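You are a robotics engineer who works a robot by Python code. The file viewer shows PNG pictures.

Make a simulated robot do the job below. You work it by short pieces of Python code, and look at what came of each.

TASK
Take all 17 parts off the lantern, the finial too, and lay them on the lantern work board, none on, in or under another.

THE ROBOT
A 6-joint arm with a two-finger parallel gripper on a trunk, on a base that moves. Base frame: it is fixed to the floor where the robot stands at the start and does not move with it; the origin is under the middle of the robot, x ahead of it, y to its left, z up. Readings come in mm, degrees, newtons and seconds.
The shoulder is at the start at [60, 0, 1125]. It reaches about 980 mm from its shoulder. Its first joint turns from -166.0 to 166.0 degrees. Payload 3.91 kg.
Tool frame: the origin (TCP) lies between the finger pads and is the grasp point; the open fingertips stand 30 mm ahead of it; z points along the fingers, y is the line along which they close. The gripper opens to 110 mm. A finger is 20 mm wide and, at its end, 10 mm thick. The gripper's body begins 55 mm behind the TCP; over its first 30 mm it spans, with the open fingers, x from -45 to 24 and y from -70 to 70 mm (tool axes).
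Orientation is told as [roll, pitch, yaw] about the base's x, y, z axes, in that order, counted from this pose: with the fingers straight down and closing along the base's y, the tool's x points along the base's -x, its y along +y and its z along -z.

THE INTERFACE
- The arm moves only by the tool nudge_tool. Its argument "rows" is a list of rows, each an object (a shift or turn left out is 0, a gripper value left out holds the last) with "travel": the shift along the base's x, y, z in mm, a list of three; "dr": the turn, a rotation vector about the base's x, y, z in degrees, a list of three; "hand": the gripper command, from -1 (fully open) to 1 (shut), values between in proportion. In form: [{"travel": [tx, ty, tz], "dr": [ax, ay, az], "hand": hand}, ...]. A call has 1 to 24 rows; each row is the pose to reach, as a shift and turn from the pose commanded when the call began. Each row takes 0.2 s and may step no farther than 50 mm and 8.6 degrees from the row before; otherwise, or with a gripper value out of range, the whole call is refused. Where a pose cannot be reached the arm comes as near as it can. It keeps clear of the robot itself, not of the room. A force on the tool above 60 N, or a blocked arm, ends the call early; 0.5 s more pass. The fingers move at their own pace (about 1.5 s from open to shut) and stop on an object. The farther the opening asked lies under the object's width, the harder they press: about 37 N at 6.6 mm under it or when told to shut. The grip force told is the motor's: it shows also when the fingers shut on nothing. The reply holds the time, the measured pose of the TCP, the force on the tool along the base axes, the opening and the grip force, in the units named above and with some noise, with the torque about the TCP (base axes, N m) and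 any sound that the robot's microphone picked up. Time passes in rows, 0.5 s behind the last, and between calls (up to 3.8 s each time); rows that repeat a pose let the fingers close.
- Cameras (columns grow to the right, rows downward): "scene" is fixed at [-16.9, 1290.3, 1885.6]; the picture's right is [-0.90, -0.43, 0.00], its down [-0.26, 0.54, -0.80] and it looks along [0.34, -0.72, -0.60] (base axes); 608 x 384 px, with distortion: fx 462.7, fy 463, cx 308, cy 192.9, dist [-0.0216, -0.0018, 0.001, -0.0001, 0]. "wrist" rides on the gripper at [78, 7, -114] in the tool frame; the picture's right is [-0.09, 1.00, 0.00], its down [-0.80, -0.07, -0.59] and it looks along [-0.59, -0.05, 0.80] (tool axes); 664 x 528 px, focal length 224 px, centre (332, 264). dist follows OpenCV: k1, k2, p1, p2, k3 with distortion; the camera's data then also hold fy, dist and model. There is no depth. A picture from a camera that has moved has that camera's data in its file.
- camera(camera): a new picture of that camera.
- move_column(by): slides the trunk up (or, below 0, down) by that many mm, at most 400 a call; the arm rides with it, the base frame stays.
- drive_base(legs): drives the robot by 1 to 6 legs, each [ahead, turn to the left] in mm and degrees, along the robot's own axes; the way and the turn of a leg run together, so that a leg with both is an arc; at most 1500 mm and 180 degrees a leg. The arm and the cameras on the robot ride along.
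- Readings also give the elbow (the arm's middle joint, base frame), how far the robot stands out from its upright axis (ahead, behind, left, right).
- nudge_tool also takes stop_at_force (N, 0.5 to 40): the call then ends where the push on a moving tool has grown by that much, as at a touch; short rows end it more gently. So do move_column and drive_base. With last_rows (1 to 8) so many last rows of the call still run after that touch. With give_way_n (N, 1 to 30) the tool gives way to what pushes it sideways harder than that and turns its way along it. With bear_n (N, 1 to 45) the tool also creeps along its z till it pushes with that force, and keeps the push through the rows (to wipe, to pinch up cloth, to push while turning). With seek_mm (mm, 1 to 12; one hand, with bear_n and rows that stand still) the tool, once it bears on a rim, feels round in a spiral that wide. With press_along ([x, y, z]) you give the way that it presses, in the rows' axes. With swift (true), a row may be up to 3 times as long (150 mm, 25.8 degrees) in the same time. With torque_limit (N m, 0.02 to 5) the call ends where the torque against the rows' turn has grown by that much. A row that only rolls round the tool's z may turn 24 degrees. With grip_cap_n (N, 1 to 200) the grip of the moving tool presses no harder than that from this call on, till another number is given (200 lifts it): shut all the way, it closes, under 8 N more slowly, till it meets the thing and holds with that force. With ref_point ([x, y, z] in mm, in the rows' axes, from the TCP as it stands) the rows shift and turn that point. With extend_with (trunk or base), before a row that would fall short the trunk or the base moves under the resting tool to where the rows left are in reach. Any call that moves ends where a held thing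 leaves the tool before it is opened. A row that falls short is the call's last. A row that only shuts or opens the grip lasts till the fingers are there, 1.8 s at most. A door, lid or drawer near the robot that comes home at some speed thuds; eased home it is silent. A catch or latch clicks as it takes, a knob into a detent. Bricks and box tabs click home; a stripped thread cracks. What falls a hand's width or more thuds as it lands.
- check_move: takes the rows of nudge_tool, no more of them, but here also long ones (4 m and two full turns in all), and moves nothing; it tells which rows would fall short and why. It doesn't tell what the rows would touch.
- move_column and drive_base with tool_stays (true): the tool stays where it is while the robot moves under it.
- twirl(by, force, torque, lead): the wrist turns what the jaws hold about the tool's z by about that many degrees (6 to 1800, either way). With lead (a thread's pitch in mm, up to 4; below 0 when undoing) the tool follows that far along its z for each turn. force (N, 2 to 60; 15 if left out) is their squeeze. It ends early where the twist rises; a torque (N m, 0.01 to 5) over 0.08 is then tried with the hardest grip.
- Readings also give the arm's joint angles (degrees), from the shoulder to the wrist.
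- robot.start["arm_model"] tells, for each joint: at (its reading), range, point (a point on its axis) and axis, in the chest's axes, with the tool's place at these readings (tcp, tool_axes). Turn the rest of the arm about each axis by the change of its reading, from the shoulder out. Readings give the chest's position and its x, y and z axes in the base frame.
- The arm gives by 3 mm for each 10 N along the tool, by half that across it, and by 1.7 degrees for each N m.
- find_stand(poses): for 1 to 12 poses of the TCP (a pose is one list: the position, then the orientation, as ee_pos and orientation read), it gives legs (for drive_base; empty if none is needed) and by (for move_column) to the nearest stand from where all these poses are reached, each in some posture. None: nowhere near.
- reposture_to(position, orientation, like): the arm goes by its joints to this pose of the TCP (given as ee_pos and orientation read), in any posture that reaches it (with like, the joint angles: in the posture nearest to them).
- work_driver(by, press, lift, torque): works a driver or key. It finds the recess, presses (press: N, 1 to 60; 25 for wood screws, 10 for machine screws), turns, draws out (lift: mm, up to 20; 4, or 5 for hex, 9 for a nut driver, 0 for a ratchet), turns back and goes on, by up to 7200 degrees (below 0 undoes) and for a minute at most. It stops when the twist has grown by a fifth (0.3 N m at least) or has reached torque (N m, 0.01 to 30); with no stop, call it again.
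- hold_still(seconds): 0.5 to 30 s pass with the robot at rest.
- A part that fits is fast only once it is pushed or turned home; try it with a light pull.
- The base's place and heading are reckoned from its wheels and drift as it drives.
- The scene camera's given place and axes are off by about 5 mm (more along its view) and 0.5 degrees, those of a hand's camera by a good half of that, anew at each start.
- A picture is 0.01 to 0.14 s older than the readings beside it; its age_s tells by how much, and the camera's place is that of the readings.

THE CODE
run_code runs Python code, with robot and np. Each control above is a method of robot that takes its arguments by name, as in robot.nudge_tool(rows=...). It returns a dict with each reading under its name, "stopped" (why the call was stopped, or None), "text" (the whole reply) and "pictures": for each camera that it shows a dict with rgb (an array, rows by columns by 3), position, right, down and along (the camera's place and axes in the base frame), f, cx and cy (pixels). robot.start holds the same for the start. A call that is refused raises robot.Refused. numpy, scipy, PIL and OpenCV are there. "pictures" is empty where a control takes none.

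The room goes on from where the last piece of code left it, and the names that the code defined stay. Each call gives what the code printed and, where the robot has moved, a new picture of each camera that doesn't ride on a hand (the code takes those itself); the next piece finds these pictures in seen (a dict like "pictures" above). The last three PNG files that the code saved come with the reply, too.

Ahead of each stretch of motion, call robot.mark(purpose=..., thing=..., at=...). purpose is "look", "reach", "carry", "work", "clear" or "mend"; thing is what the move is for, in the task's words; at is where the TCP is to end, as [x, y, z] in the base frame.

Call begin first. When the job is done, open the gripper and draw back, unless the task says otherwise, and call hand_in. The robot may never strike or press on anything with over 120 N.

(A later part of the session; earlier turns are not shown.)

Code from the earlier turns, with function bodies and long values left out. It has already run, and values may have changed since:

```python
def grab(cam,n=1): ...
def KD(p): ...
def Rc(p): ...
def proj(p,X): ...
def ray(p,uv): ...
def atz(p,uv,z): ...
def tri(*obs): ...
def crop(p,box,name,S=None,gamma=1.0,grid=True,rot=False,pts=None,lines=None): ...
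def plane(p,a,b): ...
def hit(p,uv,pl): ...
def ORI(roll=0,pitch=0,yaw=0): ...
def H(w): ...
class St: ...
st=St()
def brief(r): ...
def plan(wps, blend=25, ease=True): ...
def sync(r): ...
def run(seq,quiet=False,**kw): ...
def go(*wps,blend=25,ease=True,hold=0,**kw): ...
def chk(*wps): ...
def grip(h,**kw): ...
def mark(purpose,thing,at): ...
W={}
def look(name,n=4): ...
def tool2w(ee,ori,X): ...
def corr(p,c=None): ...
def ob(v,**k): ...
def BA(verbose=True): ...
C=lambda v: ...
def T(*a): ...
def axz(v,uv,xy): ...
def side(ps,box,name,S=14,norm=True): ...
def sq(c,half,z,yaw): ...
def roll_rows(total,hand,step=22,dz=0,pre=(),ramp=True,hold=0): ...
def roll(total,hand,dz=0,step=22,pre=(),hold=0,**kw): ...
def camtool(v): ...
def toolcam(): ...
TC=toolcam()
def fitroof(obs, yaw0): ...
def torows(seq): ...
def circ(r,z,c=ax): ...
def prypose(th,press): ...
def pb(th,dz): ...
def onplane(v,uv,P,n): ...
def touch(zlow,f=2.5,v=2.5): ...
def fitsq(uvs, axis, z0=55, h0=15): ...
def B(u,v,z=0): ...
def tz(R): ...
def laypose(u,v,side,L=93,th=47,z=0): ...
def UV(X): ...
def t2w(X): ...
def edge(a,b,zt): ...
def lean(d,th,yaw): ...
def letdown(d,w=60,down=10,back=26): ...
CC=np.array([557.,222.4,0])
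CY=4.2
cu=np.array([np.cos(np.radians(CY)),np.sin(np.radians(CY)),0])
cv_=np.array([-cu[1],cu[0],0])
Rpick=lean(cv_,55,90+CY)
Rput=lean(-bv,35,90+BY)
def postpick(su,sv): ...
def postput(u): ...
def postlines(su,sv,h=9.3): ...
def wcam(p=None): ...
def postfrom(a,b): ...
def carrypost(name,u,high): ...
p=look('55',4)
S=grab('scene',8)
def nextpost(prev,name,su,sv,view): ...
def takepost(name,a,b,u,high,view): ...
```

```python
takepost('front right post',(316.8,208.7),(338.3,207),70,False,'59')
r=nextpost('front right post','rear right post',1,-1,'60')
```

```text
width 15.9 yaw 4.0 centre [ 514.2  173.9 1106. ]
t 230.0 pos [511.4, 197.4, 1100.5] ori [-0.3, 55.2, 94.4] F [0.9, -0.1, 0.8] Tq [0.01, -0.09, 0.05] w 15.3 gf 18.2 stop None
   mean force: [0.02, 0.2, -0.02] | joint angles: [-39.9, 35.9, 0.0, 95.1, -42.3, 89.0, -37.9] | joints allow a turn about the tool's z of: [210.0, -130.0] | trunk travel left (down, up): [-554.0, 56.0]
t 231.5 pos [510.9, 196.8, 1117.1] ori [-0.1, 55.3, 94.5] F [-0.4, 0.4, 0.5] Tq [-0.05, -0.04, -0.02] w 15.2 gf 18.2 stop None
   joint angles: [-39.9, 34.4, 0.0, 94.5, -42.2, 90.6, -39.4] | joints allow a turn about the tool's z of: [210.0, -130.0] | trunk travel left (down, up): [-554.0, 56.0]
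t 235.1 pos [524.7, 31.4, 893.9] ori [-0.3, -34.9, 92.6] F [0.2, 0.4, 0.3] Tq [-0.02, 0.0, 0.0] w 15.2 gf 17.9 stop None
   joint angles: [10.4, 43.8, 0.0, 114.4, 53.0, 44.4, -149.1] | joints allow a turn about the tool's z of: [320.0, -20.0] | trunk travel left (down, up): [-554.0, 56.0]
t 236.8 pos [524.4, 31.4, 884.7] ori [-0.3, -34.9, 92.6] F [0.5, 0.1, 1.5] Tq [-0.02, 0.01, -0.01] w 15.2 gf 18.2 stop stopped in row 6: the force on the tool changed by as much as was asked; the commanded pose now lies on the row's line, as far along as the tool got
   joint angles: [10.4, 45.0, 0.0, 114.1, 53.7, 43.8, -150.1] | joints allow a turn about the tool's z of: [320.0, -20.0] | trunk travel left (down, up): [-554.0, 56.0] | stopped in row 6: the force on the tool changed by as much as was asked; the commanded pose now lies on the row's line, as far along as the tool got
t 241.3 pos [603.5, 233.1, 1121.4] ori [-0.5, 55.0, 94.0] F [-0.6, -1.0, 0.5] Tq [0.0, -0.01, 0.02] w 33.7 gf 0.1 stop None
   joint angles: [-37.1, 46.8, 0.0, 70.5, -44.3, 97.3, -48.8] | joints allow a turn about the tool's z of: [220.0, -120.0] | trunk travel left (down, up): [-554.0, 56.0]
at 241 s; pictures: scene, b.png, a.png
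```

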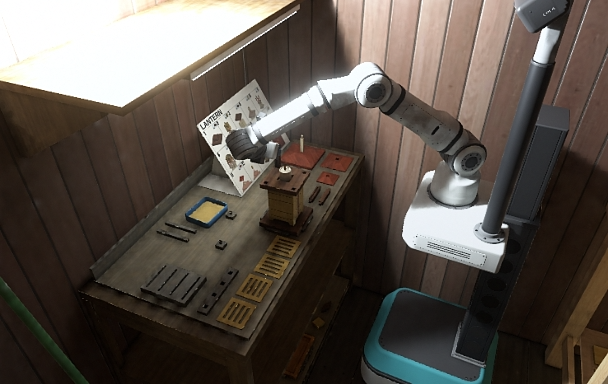

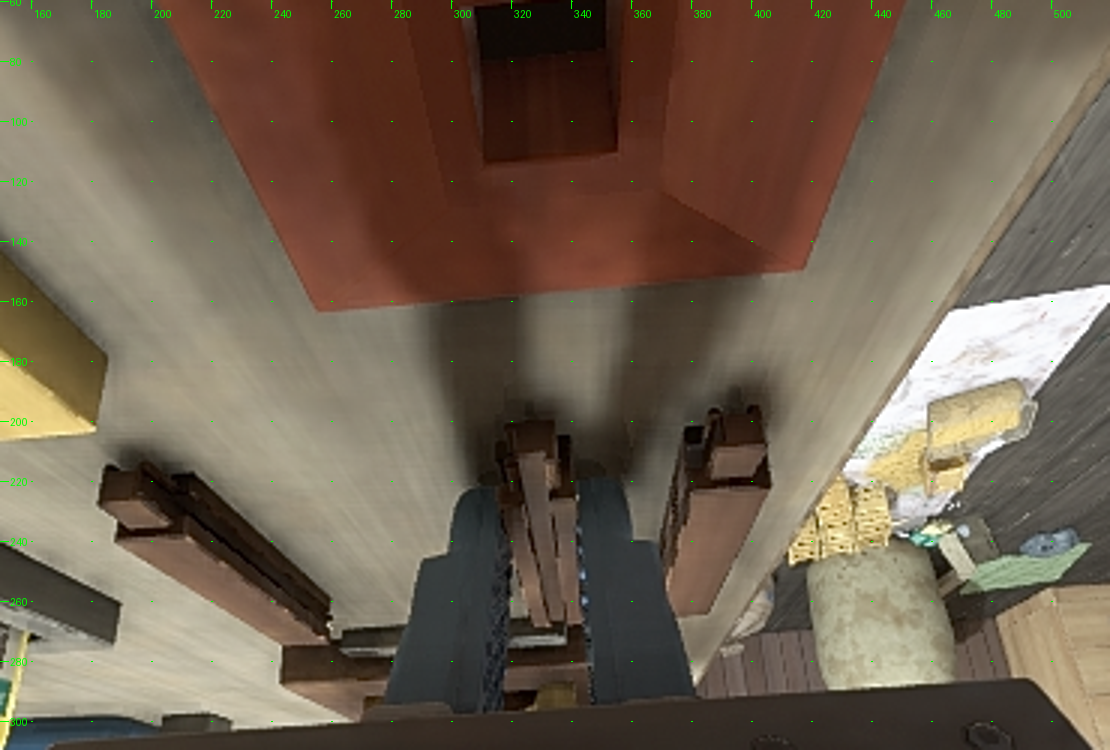

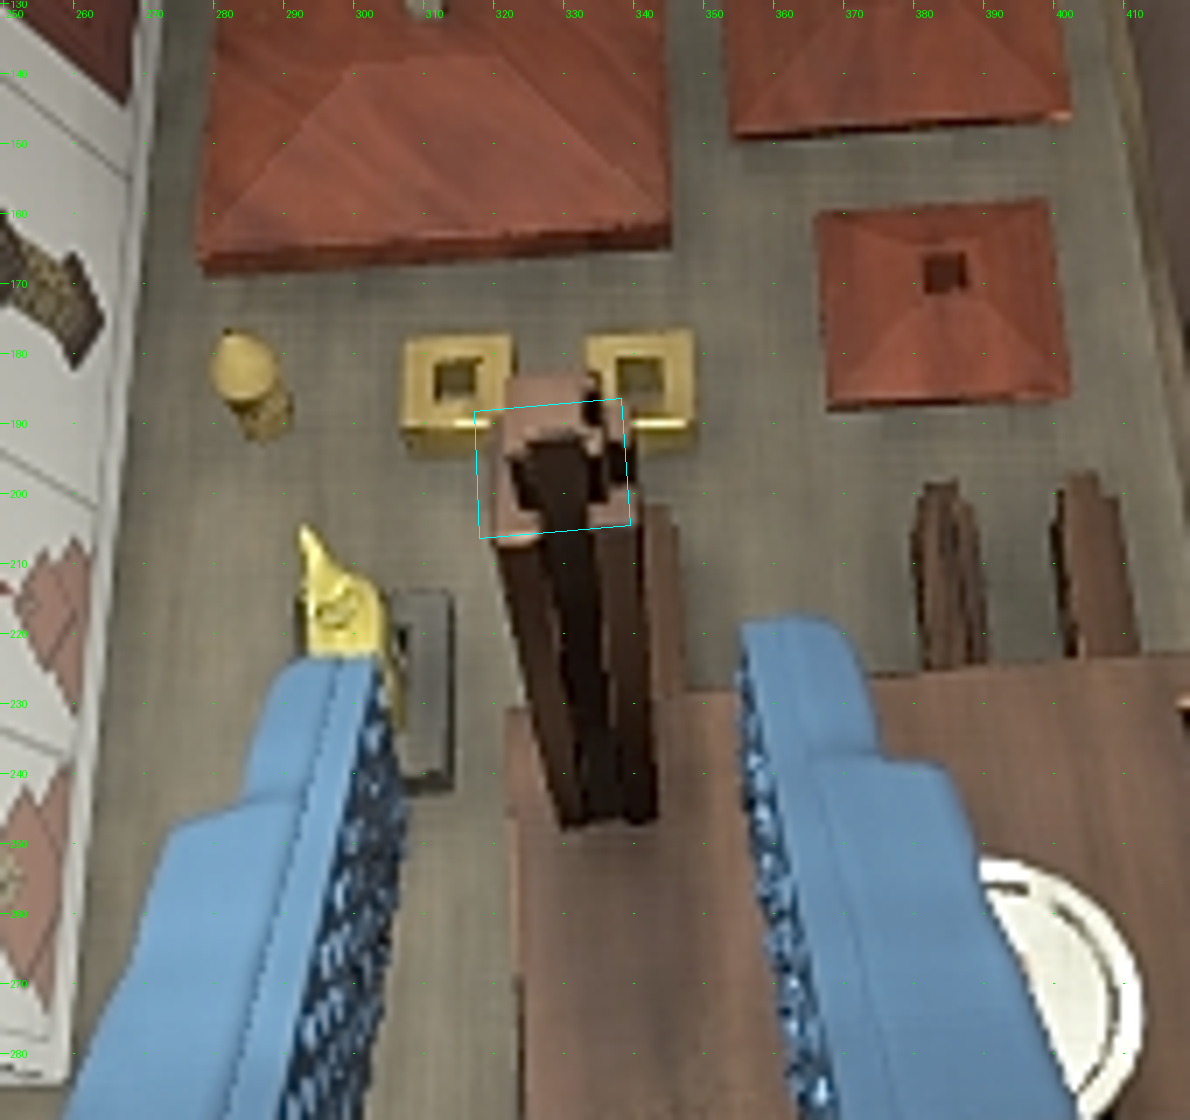

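```python
takepost('rear right post',(319.8,207.5),(341,206),110,False,'61')
mark('clear','rear right post',st.p-40*tz(st.R))
grip(H(25),quiet=True)
g=st.p.copy(); tg=np.array([*CC[:2],1110])
mark('reach','tea light',tg)
r=go(dict(p=g+[0,-12,70],v=35),dict(p=[562,70,1130],R=lean(cv_,-12,93),h=H(50),v=48),dict(p=tg+[0,0,35],R=ORI(yaw=94),h=H(58),v=42),dict(p=tg,v=20),blend=35)
p=look('62',4); crop(wcam(p),(220,100,440,310),'a.png',gamma=.9,lines=[circ(19,1057,CC[:2]),sq(CC[:2],21.2,1026,CY),sq(CC[:2],62,1026,CY)])
```

```text
width 15.7 yaw 3.4 centre [ 606.3  179.9 1106. ]
t 243.6 pos [604.7, 204.3, 1101.6] ori [0.1, 55.3, 94.4] F [0.1, 0.3, 0.9] Tq [0.0, 0.03, -0.01] w 15.2 gf 18.2 stop None
   mean force: [-0.21, 0.11, 0.22] | joint angles: [-35.1, 46.0, 0.0, 75.6, -45.1, 93.3, -47.3] | joints allow a turn about the tool's z of: [220.0, -120.0] | trunk travel left (down, up): [-554.0, 56.0]
t 245.1 pos [605.1, 204.1, 1119.6] ori [0.1, 55.3, 94.5] F [0.3, 0.2, 0.4] Tq [-0.01, 0.0, 0.01] w 15.2 gf 18.0 stop None
   joint angles: [-35.0, 44.8, 0.0, 74.9, -45.3, 94.6, -48.7] | joints allow a turn about the tool's z of: [220.0, -120.0] | trunk travel left (down, up): [-554.0, 56.0]
t 249.0 pos [566.3, 35.0, 895.1] ori [-0.2, -34.7, 92.8] F [0.3, -0.2, 0.6] Tq [-0.01, 0.0, 0.0] w 15.2 gf 17.2 stop None
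   joint angles: [9.1, 46.6, 0.0, 106.7, 50.0, 46.9, -143.2] | joints allow a turn about the tool's z of: [310.0, -30.0] | trunk travel left (down, up): [-554.0, 56.0]
t 250.7 pos [566.5, 34.5, 886.3] ori [-0.2, -34.8, 92.8] F [1.1, 0.6, 0.8] Tq [0.01, 0.01, 0.02] w 15.2 gf 17.4 stop stopped in row 6: the force on the tool changed by as much as was asked; the commanded pose now lies on the row's line, as far along as the tool got
   joint angles: [9.1, 47.7, 0.0, 106.3, 50.5, 46.4, -144.1] | joints allow a turn about the tool's z of: [310.0, -20.0] | trunk travel left (down, up): [-554.0, 56.0] | stopped in row 6: the force on the tool changed by as much as was asked; the commanded pose now lies on the row's line, as far along as the tool got
t 254.2 pos [556.0, 222.2, 1107.6] ori [-0.4, 0.4, 94.3] F [0.4, 0.2, -0.4] Tq [0.02, 0.0, -0.01] w 58.0 gf 0.0 stop None
   joint angles: [-24.4, 25.6, 0.0, 95.6, -0.5, 58.6, -69.7] | joints allow a turn about the tool's z of: [240.0, -100.0] | trunk travel left (down, up): [-554.0, 56.0]
at 254 s; pictures: scene, b.png, a.png
```

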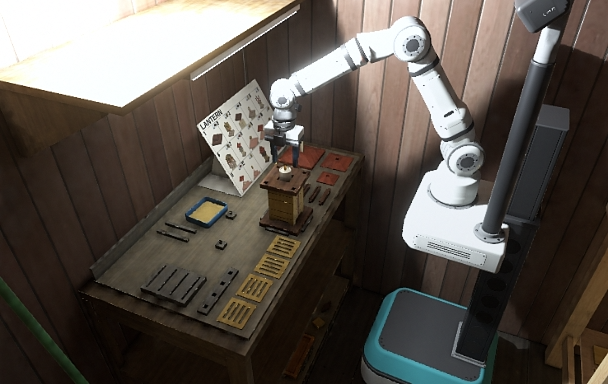

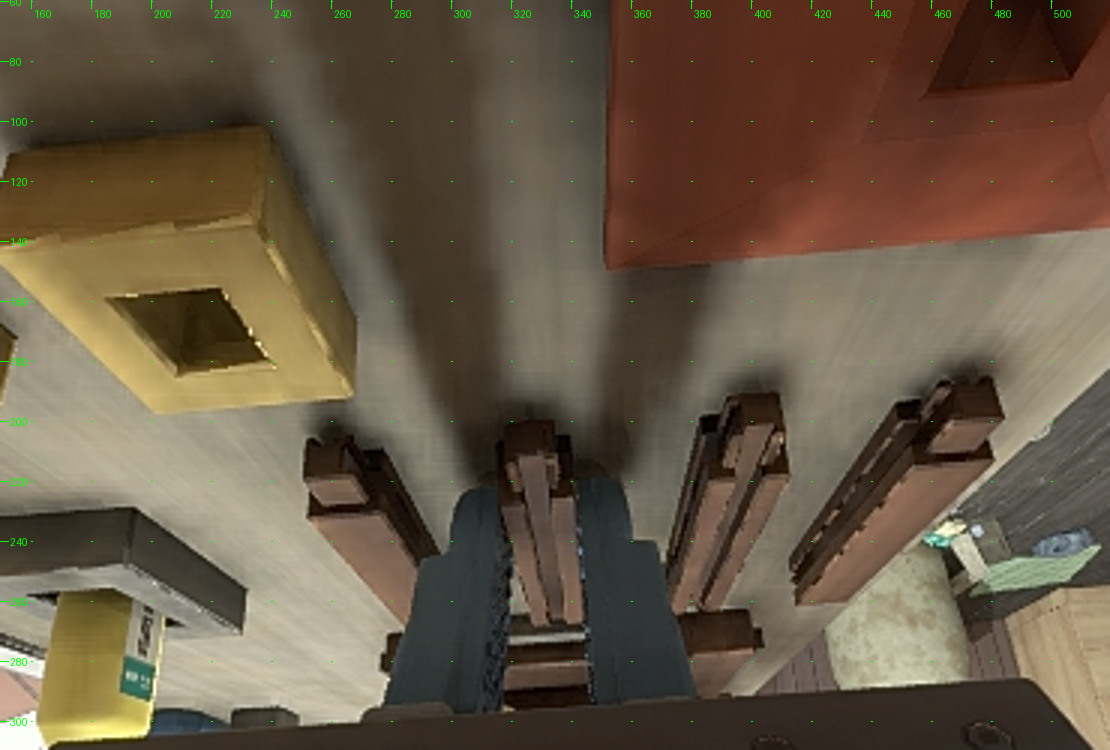

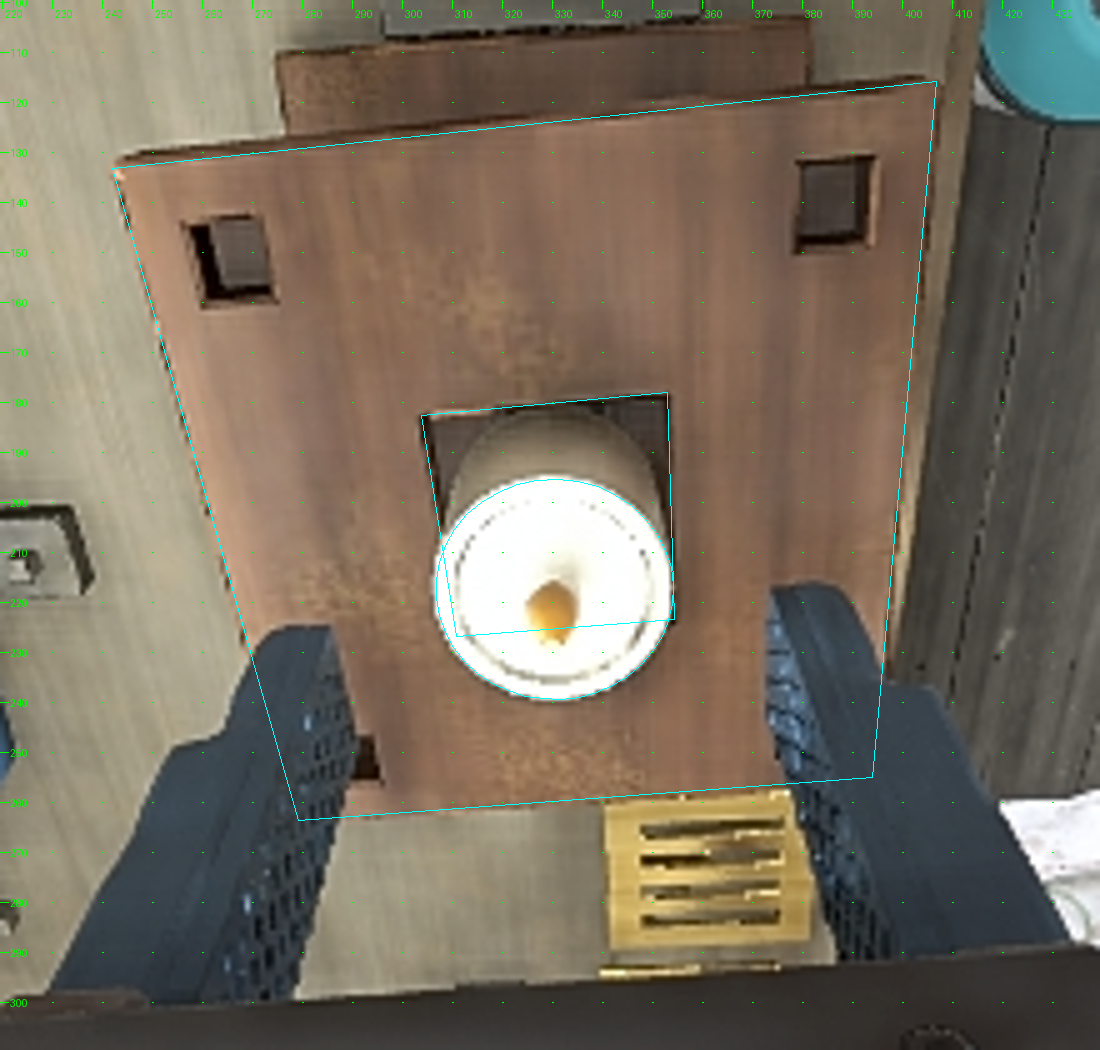

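```python
tg=np.array([*CC[:2],1066]); mark('reach','tea light',tg)
go(dict(p=tg,h=H(50),v=18),quiet=True)
r=grip(1.,grip_cap_n=14); assert 35<r['grip_width']<41
P=B(275,602,45); mark('carry','tea light',P)
r=go(dict(p=tg+[0,0,18],v=4.5),stop_at_force=5,ease=False)
assert not r['stopped'] and r['wrist_force'][2]>-2.5
r=go(dict(p=tg+[15,12,32],v=20),dict(p=[700,338,1085],R=ORI(yaw=92.4),v=42),dict(p=P+[0,0,90],v=45),dict(p=P+[0,0,12],v=30),blend=40)
r=touch(P[2]-12,f=2.2,v=3)
p=look('63',4); crop(p,(0,0,664,330),'a.png',S=2,gamma=.8)
```

```text
t 257.8 pos [556.3, 222.6, 1065.8] ori [-0.1, 0.4, 94.2] F [0.7, 0.7, 0.8] Tq [-0.02, 0.0, 0.03] w 36.7 gf 11.5 stop None
   mean force: [-0.04, 0.14, -0.12] | joint angles: [-24.3, 28.6, 0.0, 98.2, -0.5, 53.1, -69.7] | joints allow a turn about the tool's z of: [240.0, -100.0] | trunk travel left (down, up): [-554.0, 56.0]
t 259.8 pos [556.5, 222.8, 1084.1] ori [-0.3, 0.2, 94.3] F [-0.7, 0.2, -1.0] Tq [-0.02, 0.03, 0.01] w 36.7 gf 11.6 stop None
   joint angles: [-24.3, 27.2, 0.0, 97.3, -0.5, 55.3, -69.8] | joints allow a turn about the tool's z of: [240.0, -100.0] | trunk travel left (down, up): [-554.0, 56.0]
t 262.7 pos [717.3, 354.5, 909.0] ori [-0.1, 0.1, 92.8] F [-0.2, 0.1, -0.5] Tq [-0.01, 0.01, -0.03] w 36.7 gf 11.0 stop None
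   joint angles: [-28.4, 71.1, 0.0, 41.6, -0.3, 67.3, -64.2] | joints allow a turn about the tool's z of: [230.0, -100.0] | trunk travel left (down, up): [-554.0, 56.0]
t 264.2 pos [718.1, 355.0, 900.0] ori [-0.1, 0.1, 92.8] F [-0.1, 0.2, 1.4] Tq [-0.03, -0.02, 0.01] w 36.7 gf 11.5 stop stopped in row 5: the force on the tool changed by as much as was asked; the commanded pose now lies on the row's line, as far along as the tool got
   joint angles: [-28.4, 72.1, 0.0, 41.1, -0.3, 66.7, -64.2] | joints allow a turn about the tool's z of: [230.0, -100.0] | trunk travel left (down, up): [-554.0, 56.0] | stopped in row 5: the force on the tool changed by as much as was asked; the commanded pose now lies on the row's line, as far along as the tool got
at 264 s; pictures: scene, a.png
```

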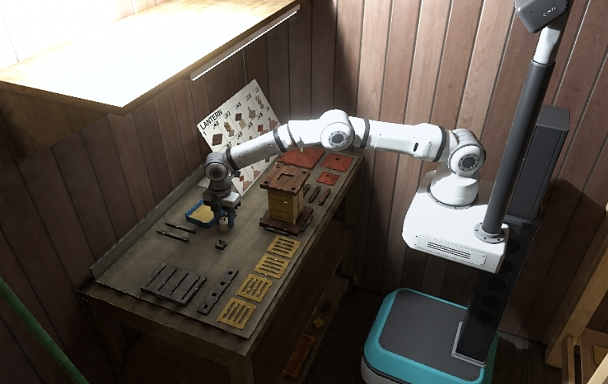

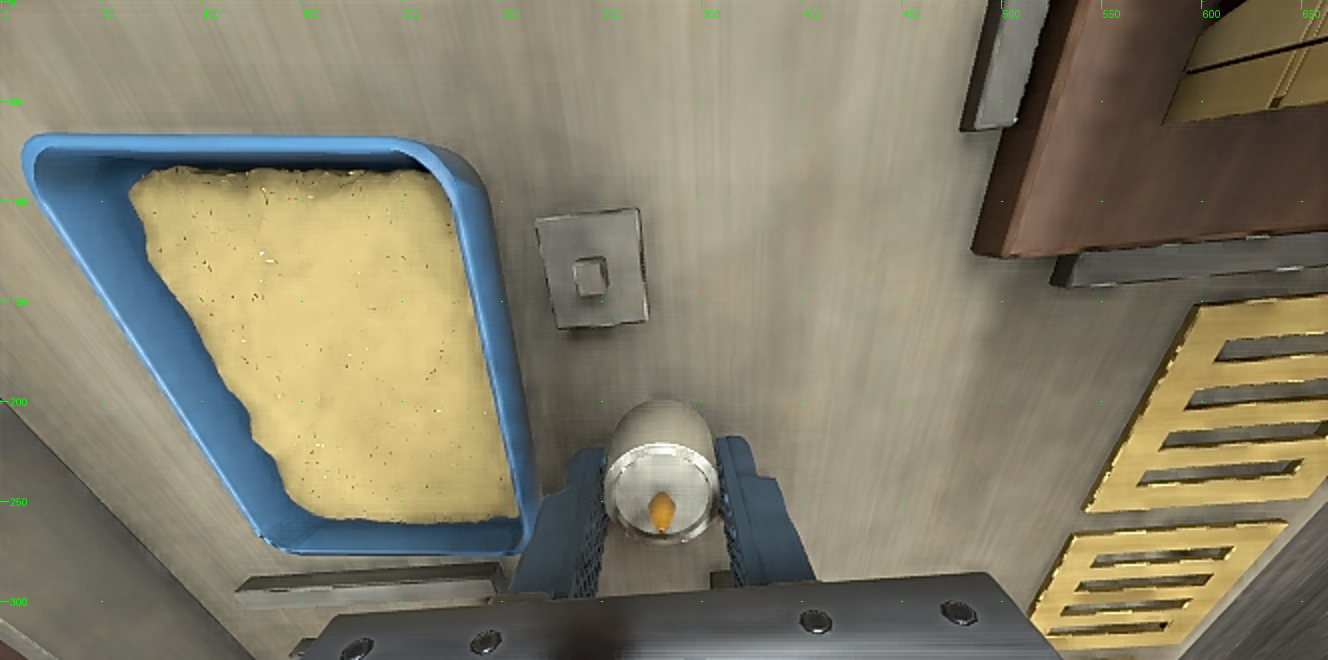

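```python
c=C('63')
for n,z,uvs in [('peg2',862,[(268,108),(319,104),(324,161),(278,164)]),('farbar',852,[(480,65),(496,0)]),('leftbar',852,[(531,144),(660,137)]),('P1',856,[(598,153),(542,256)]),('P2',856,[(536,267),(514,308)]),('peg1',862,[(355,286),(365,286)]),('tray',875,[(245,100),(266,250)])]:
    print(n,[UV(atz(c,uv,z)).tolist() for uv in uvs])
print('peg1 from 38',[UV(atz(C('38'),uv,862)).tolist() for uv in [(454,213),(468.5,212.5),(464.5,225),(450.5,226)]])
mark('clear','tea light',st.p+[0,0,60])
grip(H(50),quiet=True,grip_cap_n=200)
g=st.p.copy(); tg=CC-41.6*cu+[0,0,1080]
mark('reach','deck',tg)
r=go(dict(p=g+[0,0,90],v=35),dict(p=[680,330,1100],R=ORI(yaw=94.2),h=H(54),v=45),dict(p=tg+[0,0,30],v=45),dict(p=tg,v=18),blend=35)
p=look('64',6); crop(wcam(p),(190,100,440,310),'a.png',gamma=.9,lines=[sq(CC[:2],21.2,1026,CY),sq(CC[:2],62,1026,CY)])
```

```text
peg2 [[300.4, 525.9, 10.0], [272.4, 526.3, 10.0], [272.6, 555.0, 10.0], [301.3, 554.5, 10.0]]
farbar [[185.6, 516.5, 0.0], [185.2, 493.4, 0.0]]
leftbar [[141.9, 557.5, 0.0], [64.0, 559.8, 0.0]]
P1 [[100.9, 565.2, 4.0], [98.8, 643.9, 4.0]]
P2 [[98.5, 655.5, 4.0], [96.8, 707.3, 4.0]]
peg1 [[255.5, 659.9, 10.0], [246.6, 660.6, 10.0]]
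tray [[307.7, 521.7, 23.0], [319.6, 608.3, 23.0]]
peg1 from 38 [[228.7, 667.8, 10.0], [229.2, 696.6, 10.0], [257.0, 696.6, 10.0], [257.7, 668.0, 10.0]]
t 267.9 pos [514.3, 219.1, 1079.9] ori [0.1, 0.0, 94.3] F [-0.5, -0.2, -1.1] Tq [0.01, 0.0, -0.02] w 53.7 gf 0.1 stop None
   joint angles: [-25.9, 22.9, 0.0, 105.3, -0.2, 51.9, -68.3] | joints allow a turn about the tool's z of: [240.0, -100.0] | trunk travel left (down, up): [-554.0, 56.0]
at 268 s; pictures: scene, a.png
```

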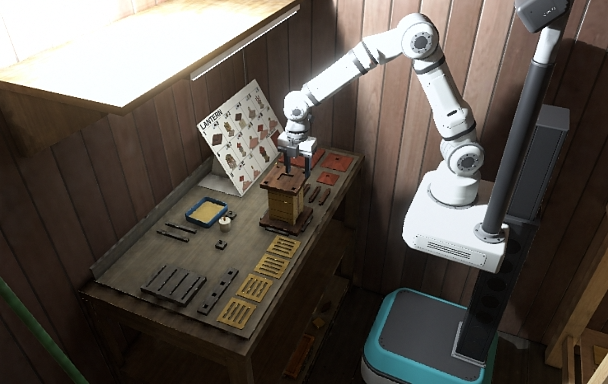

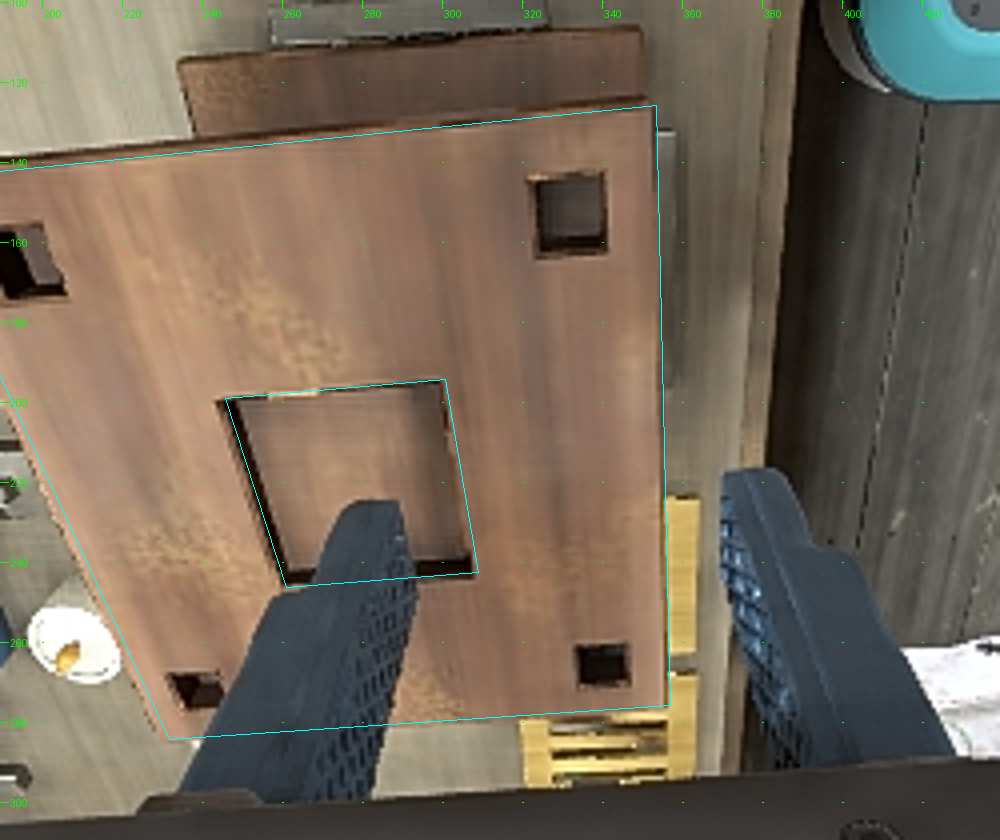

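```python
tg=CC-41.3*cu+[0,0,1049]; mark('reach','deck',tg)
r=go(dict(p=tg+[0,0,8],h=H(50),v=12),quiet=True)
r=touch(1044,f=2.2,v=2.5)
p=look('65',4); crop(p,(190,100,440,310),'a.png',gamma=.9)
r=grip(1.)
assert 37<r['grip_width']<43
mark('work','deck',st.p+[0,0,22])
r=go(dict(p=st.p+[0,0,22],v=4),stop_at_force=8,ease=False,hold=3)
p=look('66',4); crop(p,(190,100,440,310),'b.png',gamma=.9)
S=grab('scene',8); crop(S,(245,130,325,240),'c.png',gamma=.6)
```

```text
t 270.7 pos [514.4, 217.6, 1048.0] ori [-0.4, 0.0, 94.4] F [-0.5, 0.6, 1.0] Tq [-0.01, -0.02, 0.0] w 49.8 gf 0.0 stop stopped in row 6: the force on the tool changed by as much as was asked; the commanded pose now lies on the row's line, as far along as the tool got
   joint angles: [-25.7, 25.2, 0.0, 107.3, -0.2, 47.1, -68.4] | joints allow a turn about the tool's z of: [240.0, -100.0] | trunk travel left (down, up): [-554.0, 56.0] | stopped in row 6: the force on the tool changed by as much as was asked; the commanded pose now lies on the row's line, as far along as the tool got
t 271.7 pos [514.7, 217.6, 1048.0] ori [-0.4, 0.0, 94.4] F [0.1, -0.1, -0.1] Tq [-0.03, -0.01, 0.0] w 41.3 gf 37.3 stop None
   mean force: [0.13, 0.04, 1.0] | joint angles: [-25.7, 25.2, 0.0, 107.2, -0.2, 47.1, -68.4] | joints allow a turn about the tool's z of: [240.0, -100.0] | trunk travel left (down, up): [-554.0, 56.0]
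t 273.7 pos [514.6, 219.2, 1070.6] ori [-0.4, -0.1, 94.3] F [0.8, 0.4, -2.4] Tq [0.01, 0.1, 0.01] w 41.2 gf 37.3 stop None
   mean force: [-0.23, 0.31, -2.32] | joint angles: [-25.7, 23.4, 0.0, 106.0, -0.2, 50.3, -68.5] | joints allow a turn about the tool's z of: [240.0, -100.0] | trunk travel left (down, up): [-554.0, 56.0]
at 274 s; pictures: scene, a.png, b.png, c.png
```

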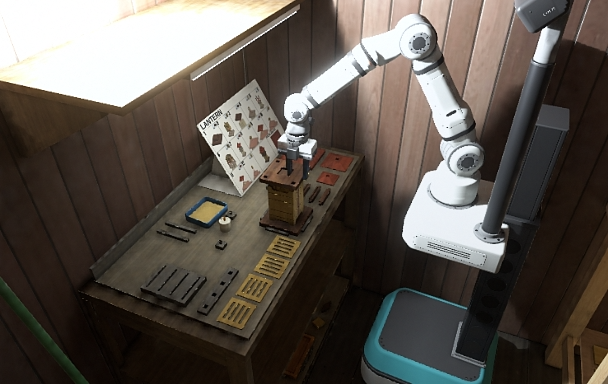

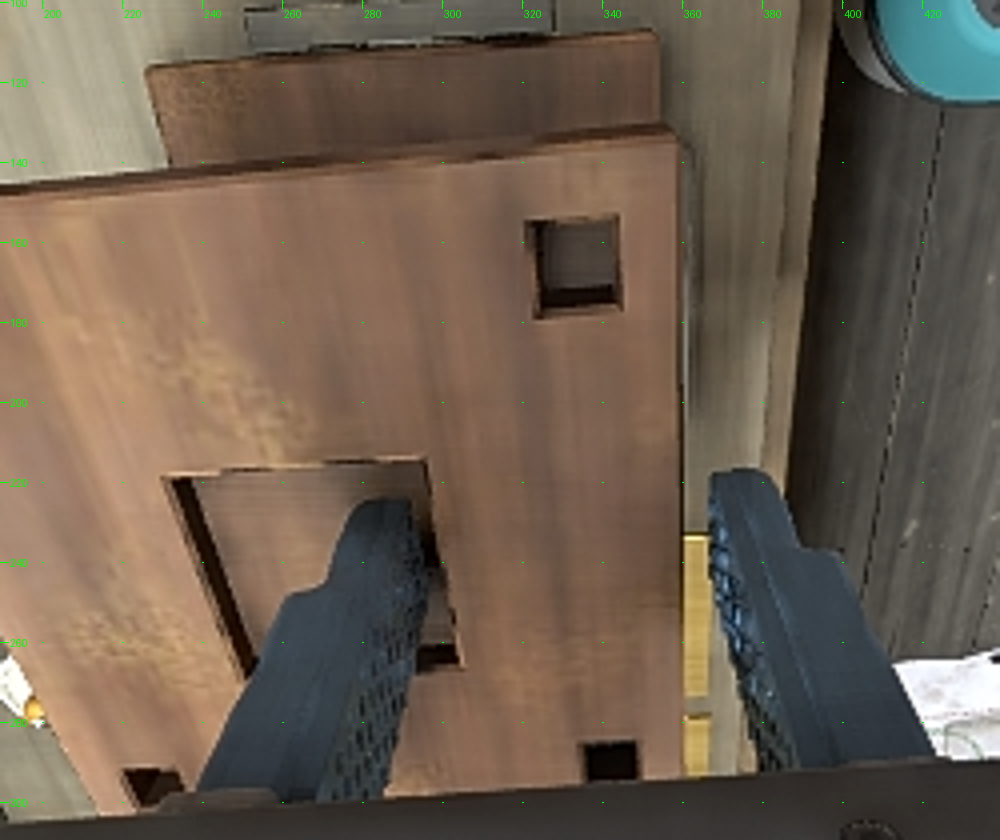

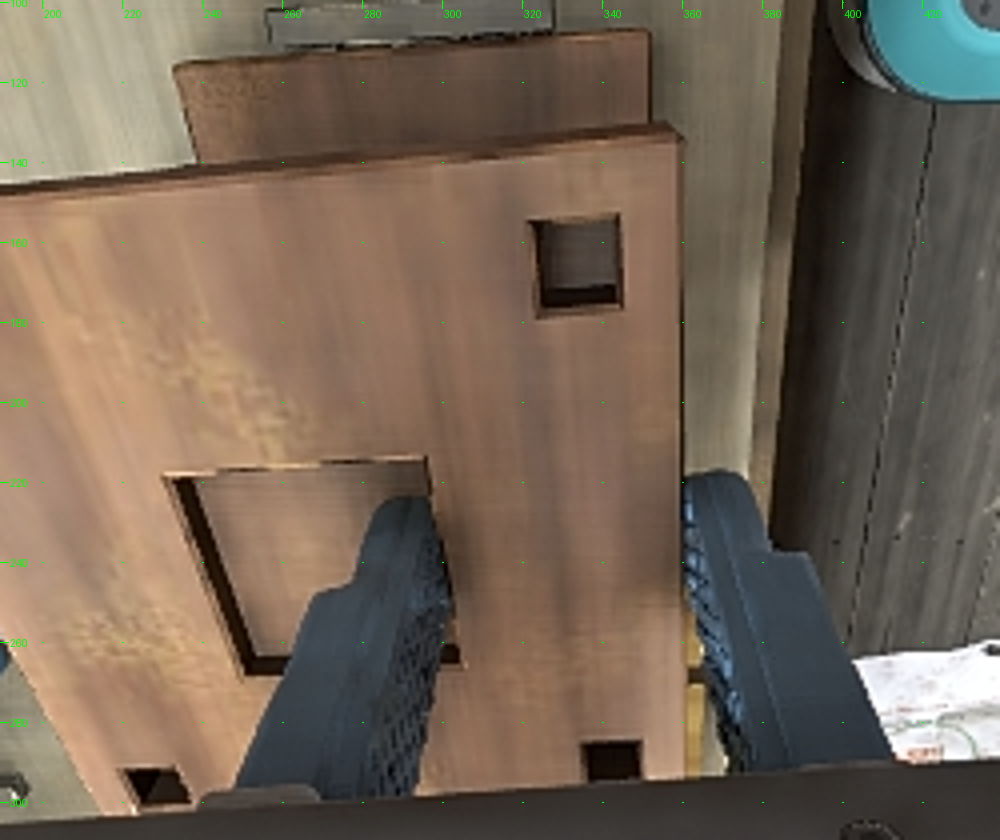

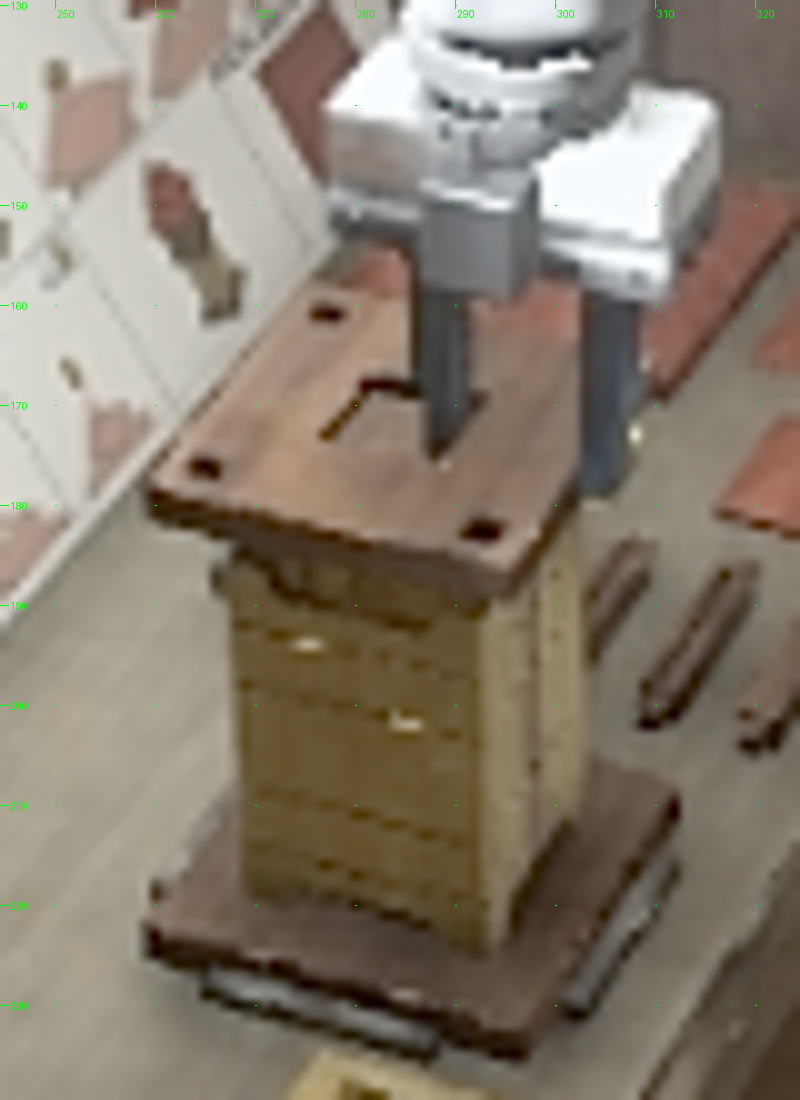

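```python
crop(W['41'],(60,140,330,320),'a.png',gamma=.4)
crop(W['50'],(180,0,380,150),'b.png',gamma=.7)
crop(W['38'],(400,60,620,240),'c.png',gamma=.7) 
```

```text
at 274 s; pictures: a.png, b.png, c.png
```

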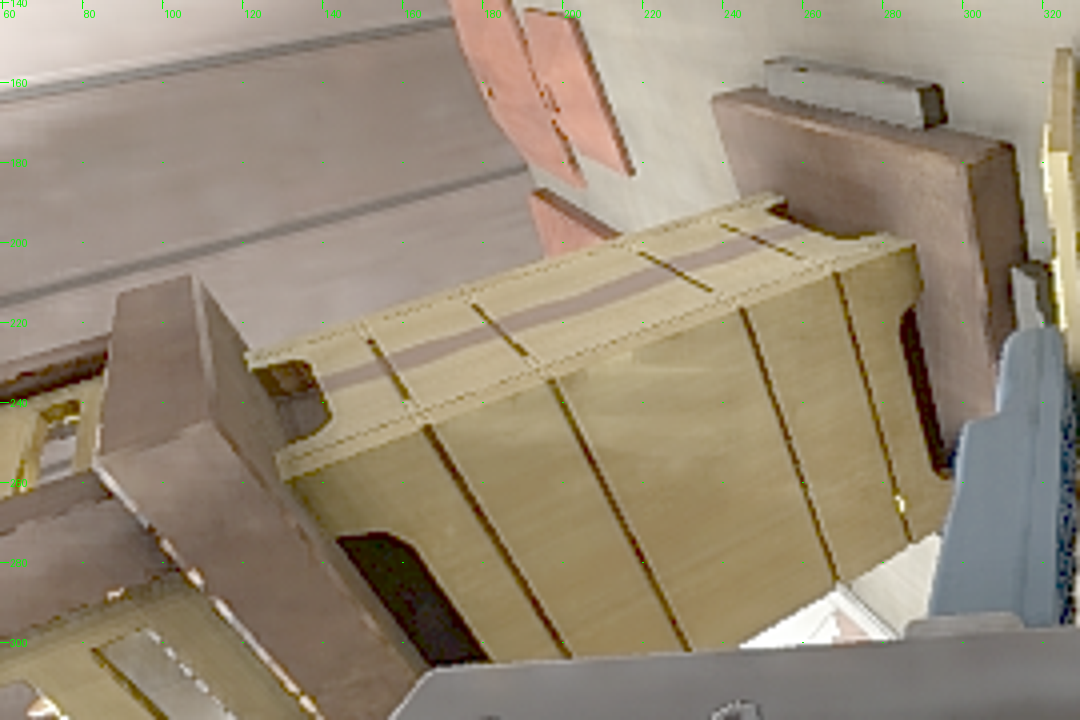

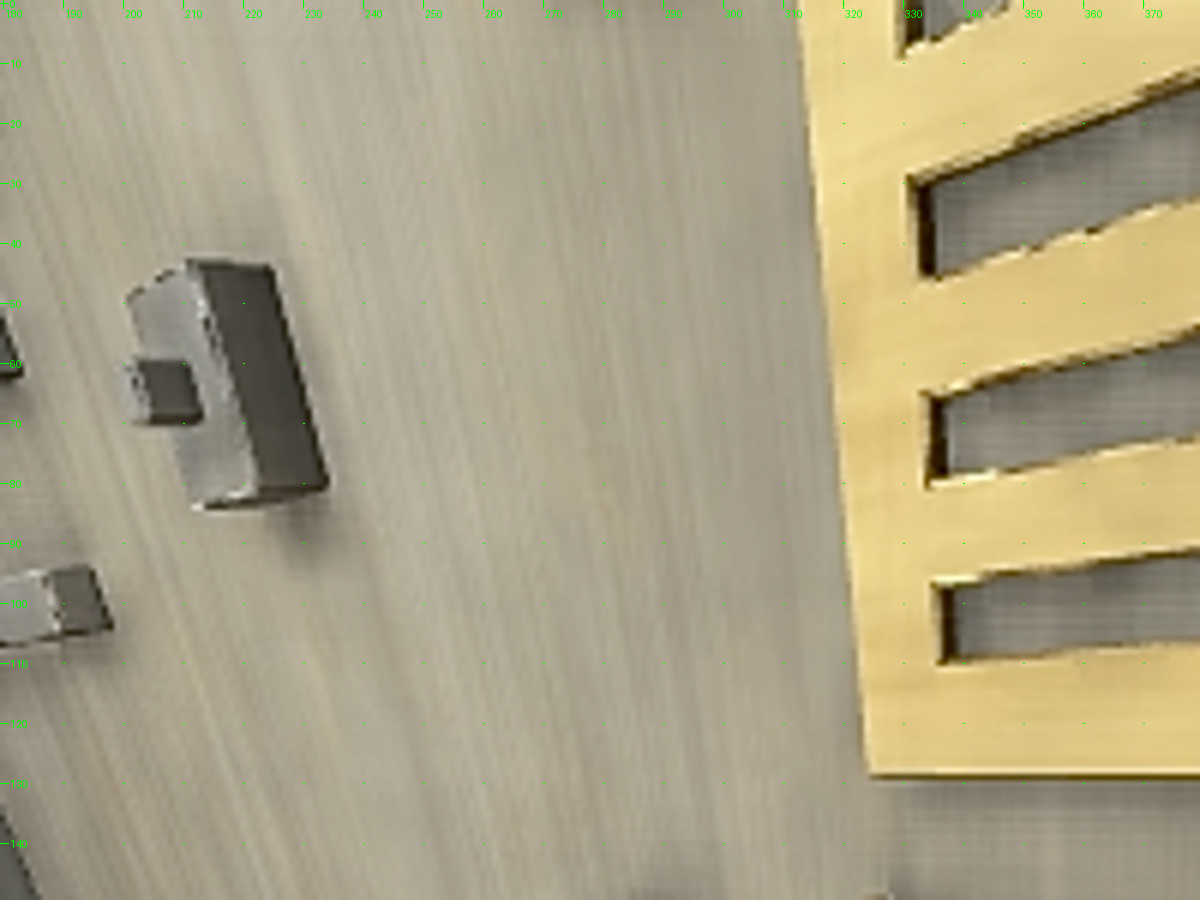

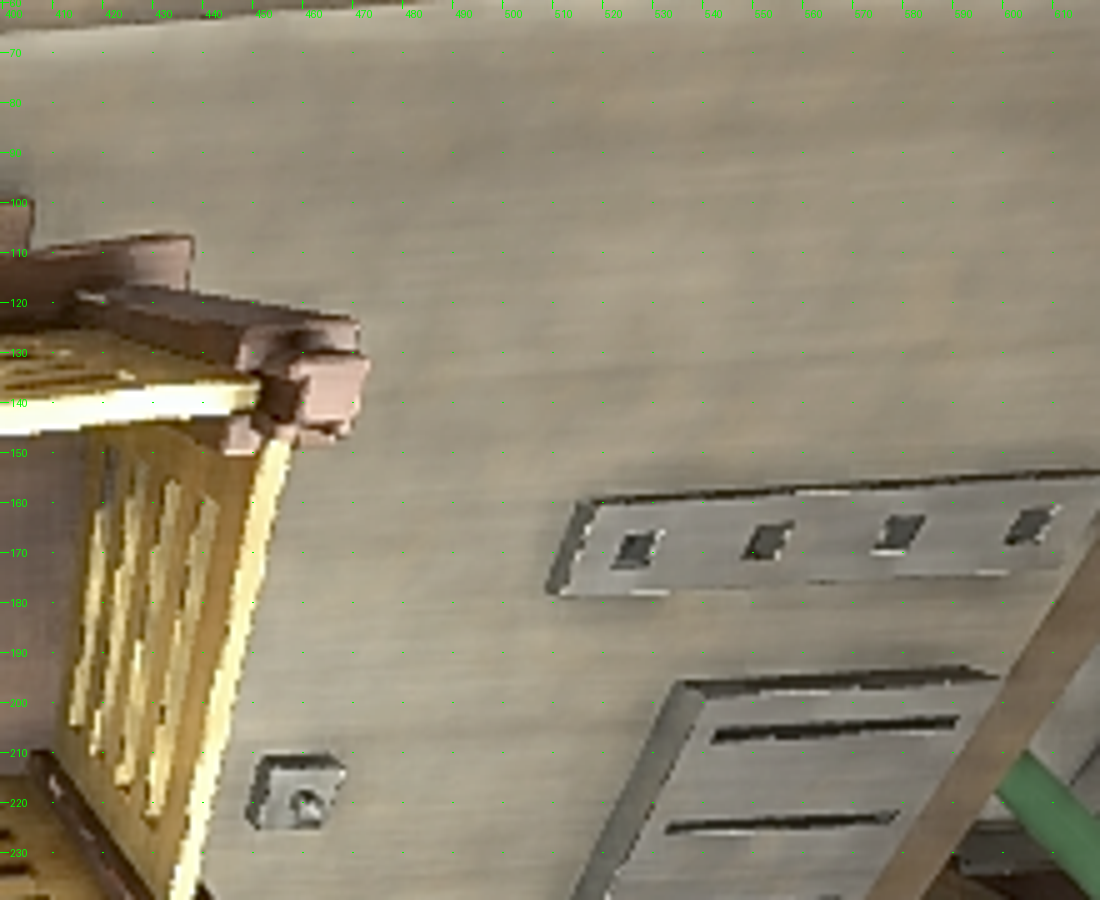

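```python
c=C('50')
for zb in (851,852,853):
    print(zb,'peg',[UV(atz(c,uv,zb)).tolist() for uv in [(225.3,43.8),(234.3,80.5)]],'P2',[UV(atz(c,uv,zb+4)).tolist() for uv in [(312.7,0),(324.3,128.5)]])
c=C('38'); print('38 peg bottom',[UV(atz(c,uv,852)).tolist() for uv in [(451.5,210.5),(465,210.3),(448.5,222.5)]])
c=C('63'); print('63 P1',[UV(atz(c,uv,856)).tolist() for uv in [(598,153),(543,255.5)]],'P2',[UV(atz(c,uv,856)).tolist() for uv in [(536,267),(514.5,308)]])
crop(W['63'],(330,120,664,320),'a.png',gamma=.7)
crop(W['66'],(130,110,400,310),'b.png',gamma=.8)
```

```text
851 peg [[231.9, 667.2, -1.0], [233.4, 694.6, -1.0]] P2 [[98.3, 669.2, 3.0], [98.1, 735.6, 3.0]]
852 peg [[229.9, 667.6, 0.0], [231.4, 694.7, 0.0]] P2 [[97.3, 669.6, 4.0], [97.0, 735.5, 4.0]]
853 peg [[227.9, 667.9, 1.0], [229.4, 694.9, 1.0]] P2 [[96.2, 669.9, 5.0], [95.9, 735.3, 5.0]]
38 peg bottom [[227.5, 666.7, 0.0], [228.6, 694.1, 0.0], [254.4, 667.2, 0.0]]
63 P1 [[100.9, 565.2, 4.0], [98.2, 643.5, 4.0]] P2 [[98.5, 655.5, 4.0], [96.3, 707.4, 4.0]]
at 274 s; pictures: a.png, b.png
```

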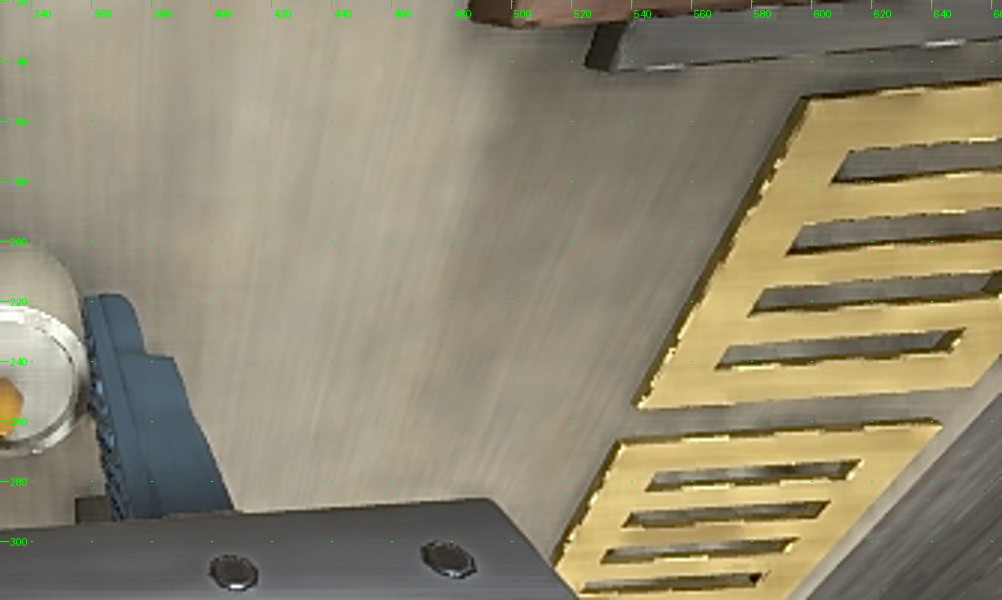

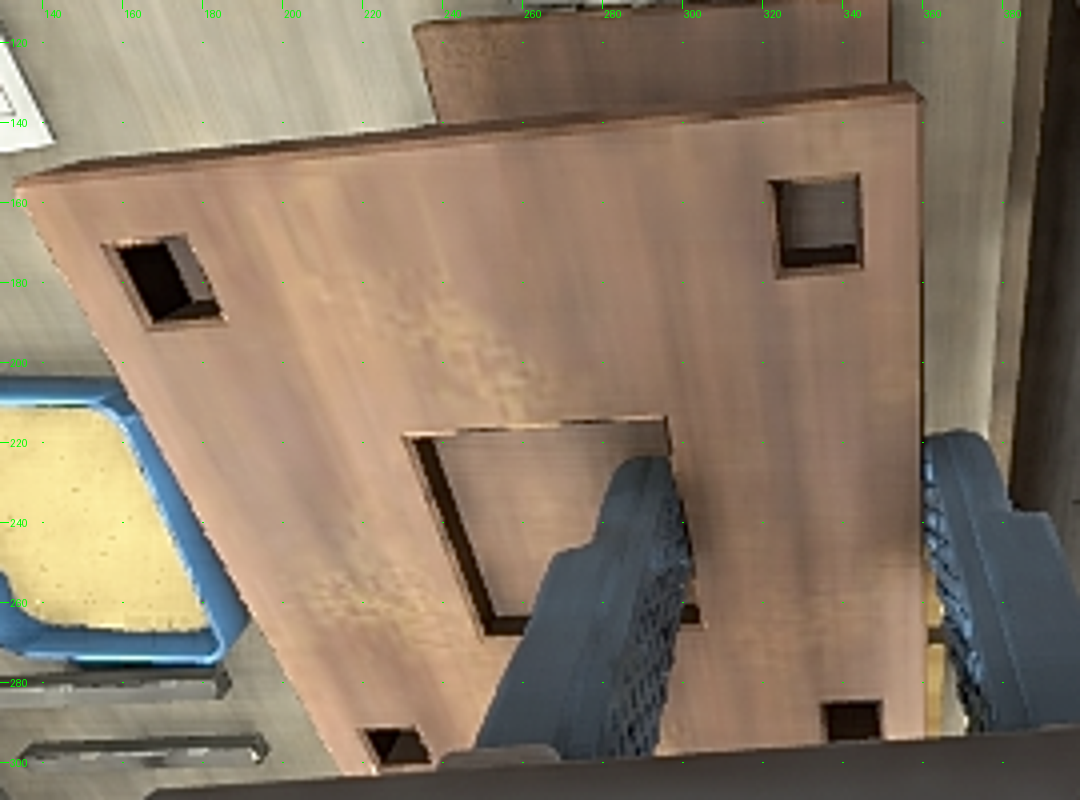

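```python
for zt in (21.5,22.5): 
    q=[atz(TC,uv,zt) for uv in [(132.5,156),(359.8,134.5),(360.5,290),(216,303)]]; print(zt,np.round(q,1).tolist(),np.linalg.norm(q[0]-q[1]).round(1))
DY=3.0
P=B(102.7+20.8,630,38); R=ORI(yaw=90+DY); g=st.p.copy()
mark('carry','deck',P)
r=go(dict(p=g+[0,8,14],v=15),dict(p=[P[0],P[1]+8,g[2]+10],R=R,v=38),dict(p=P+[0,3,80],v=42),dict(p=P+[0,0,27],v=25),blend=30)
p=look('67',6); crop(p,(130,60,460,310),'a.png',gamma=.8)
S=grab('scene',8); crop(S,(205,170,315,290),'c.png',gamma=.6)
```

```text
21.5 [[61.1, -102.4, 21.5], [60.8, 22.0, 21.5], [-50.1, 21.3, 21.5], [-54.5, -101.9, 21.5]] 124.4
22.5 [[61.0, -103.3, 22.5], [60.7, 22.1, 22.5], [-51.1, 21.4, 22.5], [-55.4, -102.7, 22.5]] 125.4
t 276.4 pos [566.2, 378.3, 916.4] ori [-0.4, 0.2, 93.2] F [-0.1, 0.3, -0.6] Tq [-0.02, 0.13, -0.02] w 41.2 gf 37.3 stop None
   joint angles: [-36.9, 51.4, 0.0, 82.1, -0.5, 46.3, -55.9] | joints allow a turn about the tool's z of: [220.0, -110.0] | trunk travel left (down, up): [-554.0, 56.0]
at 276 s; pictures: scene, a.png, c.png
```

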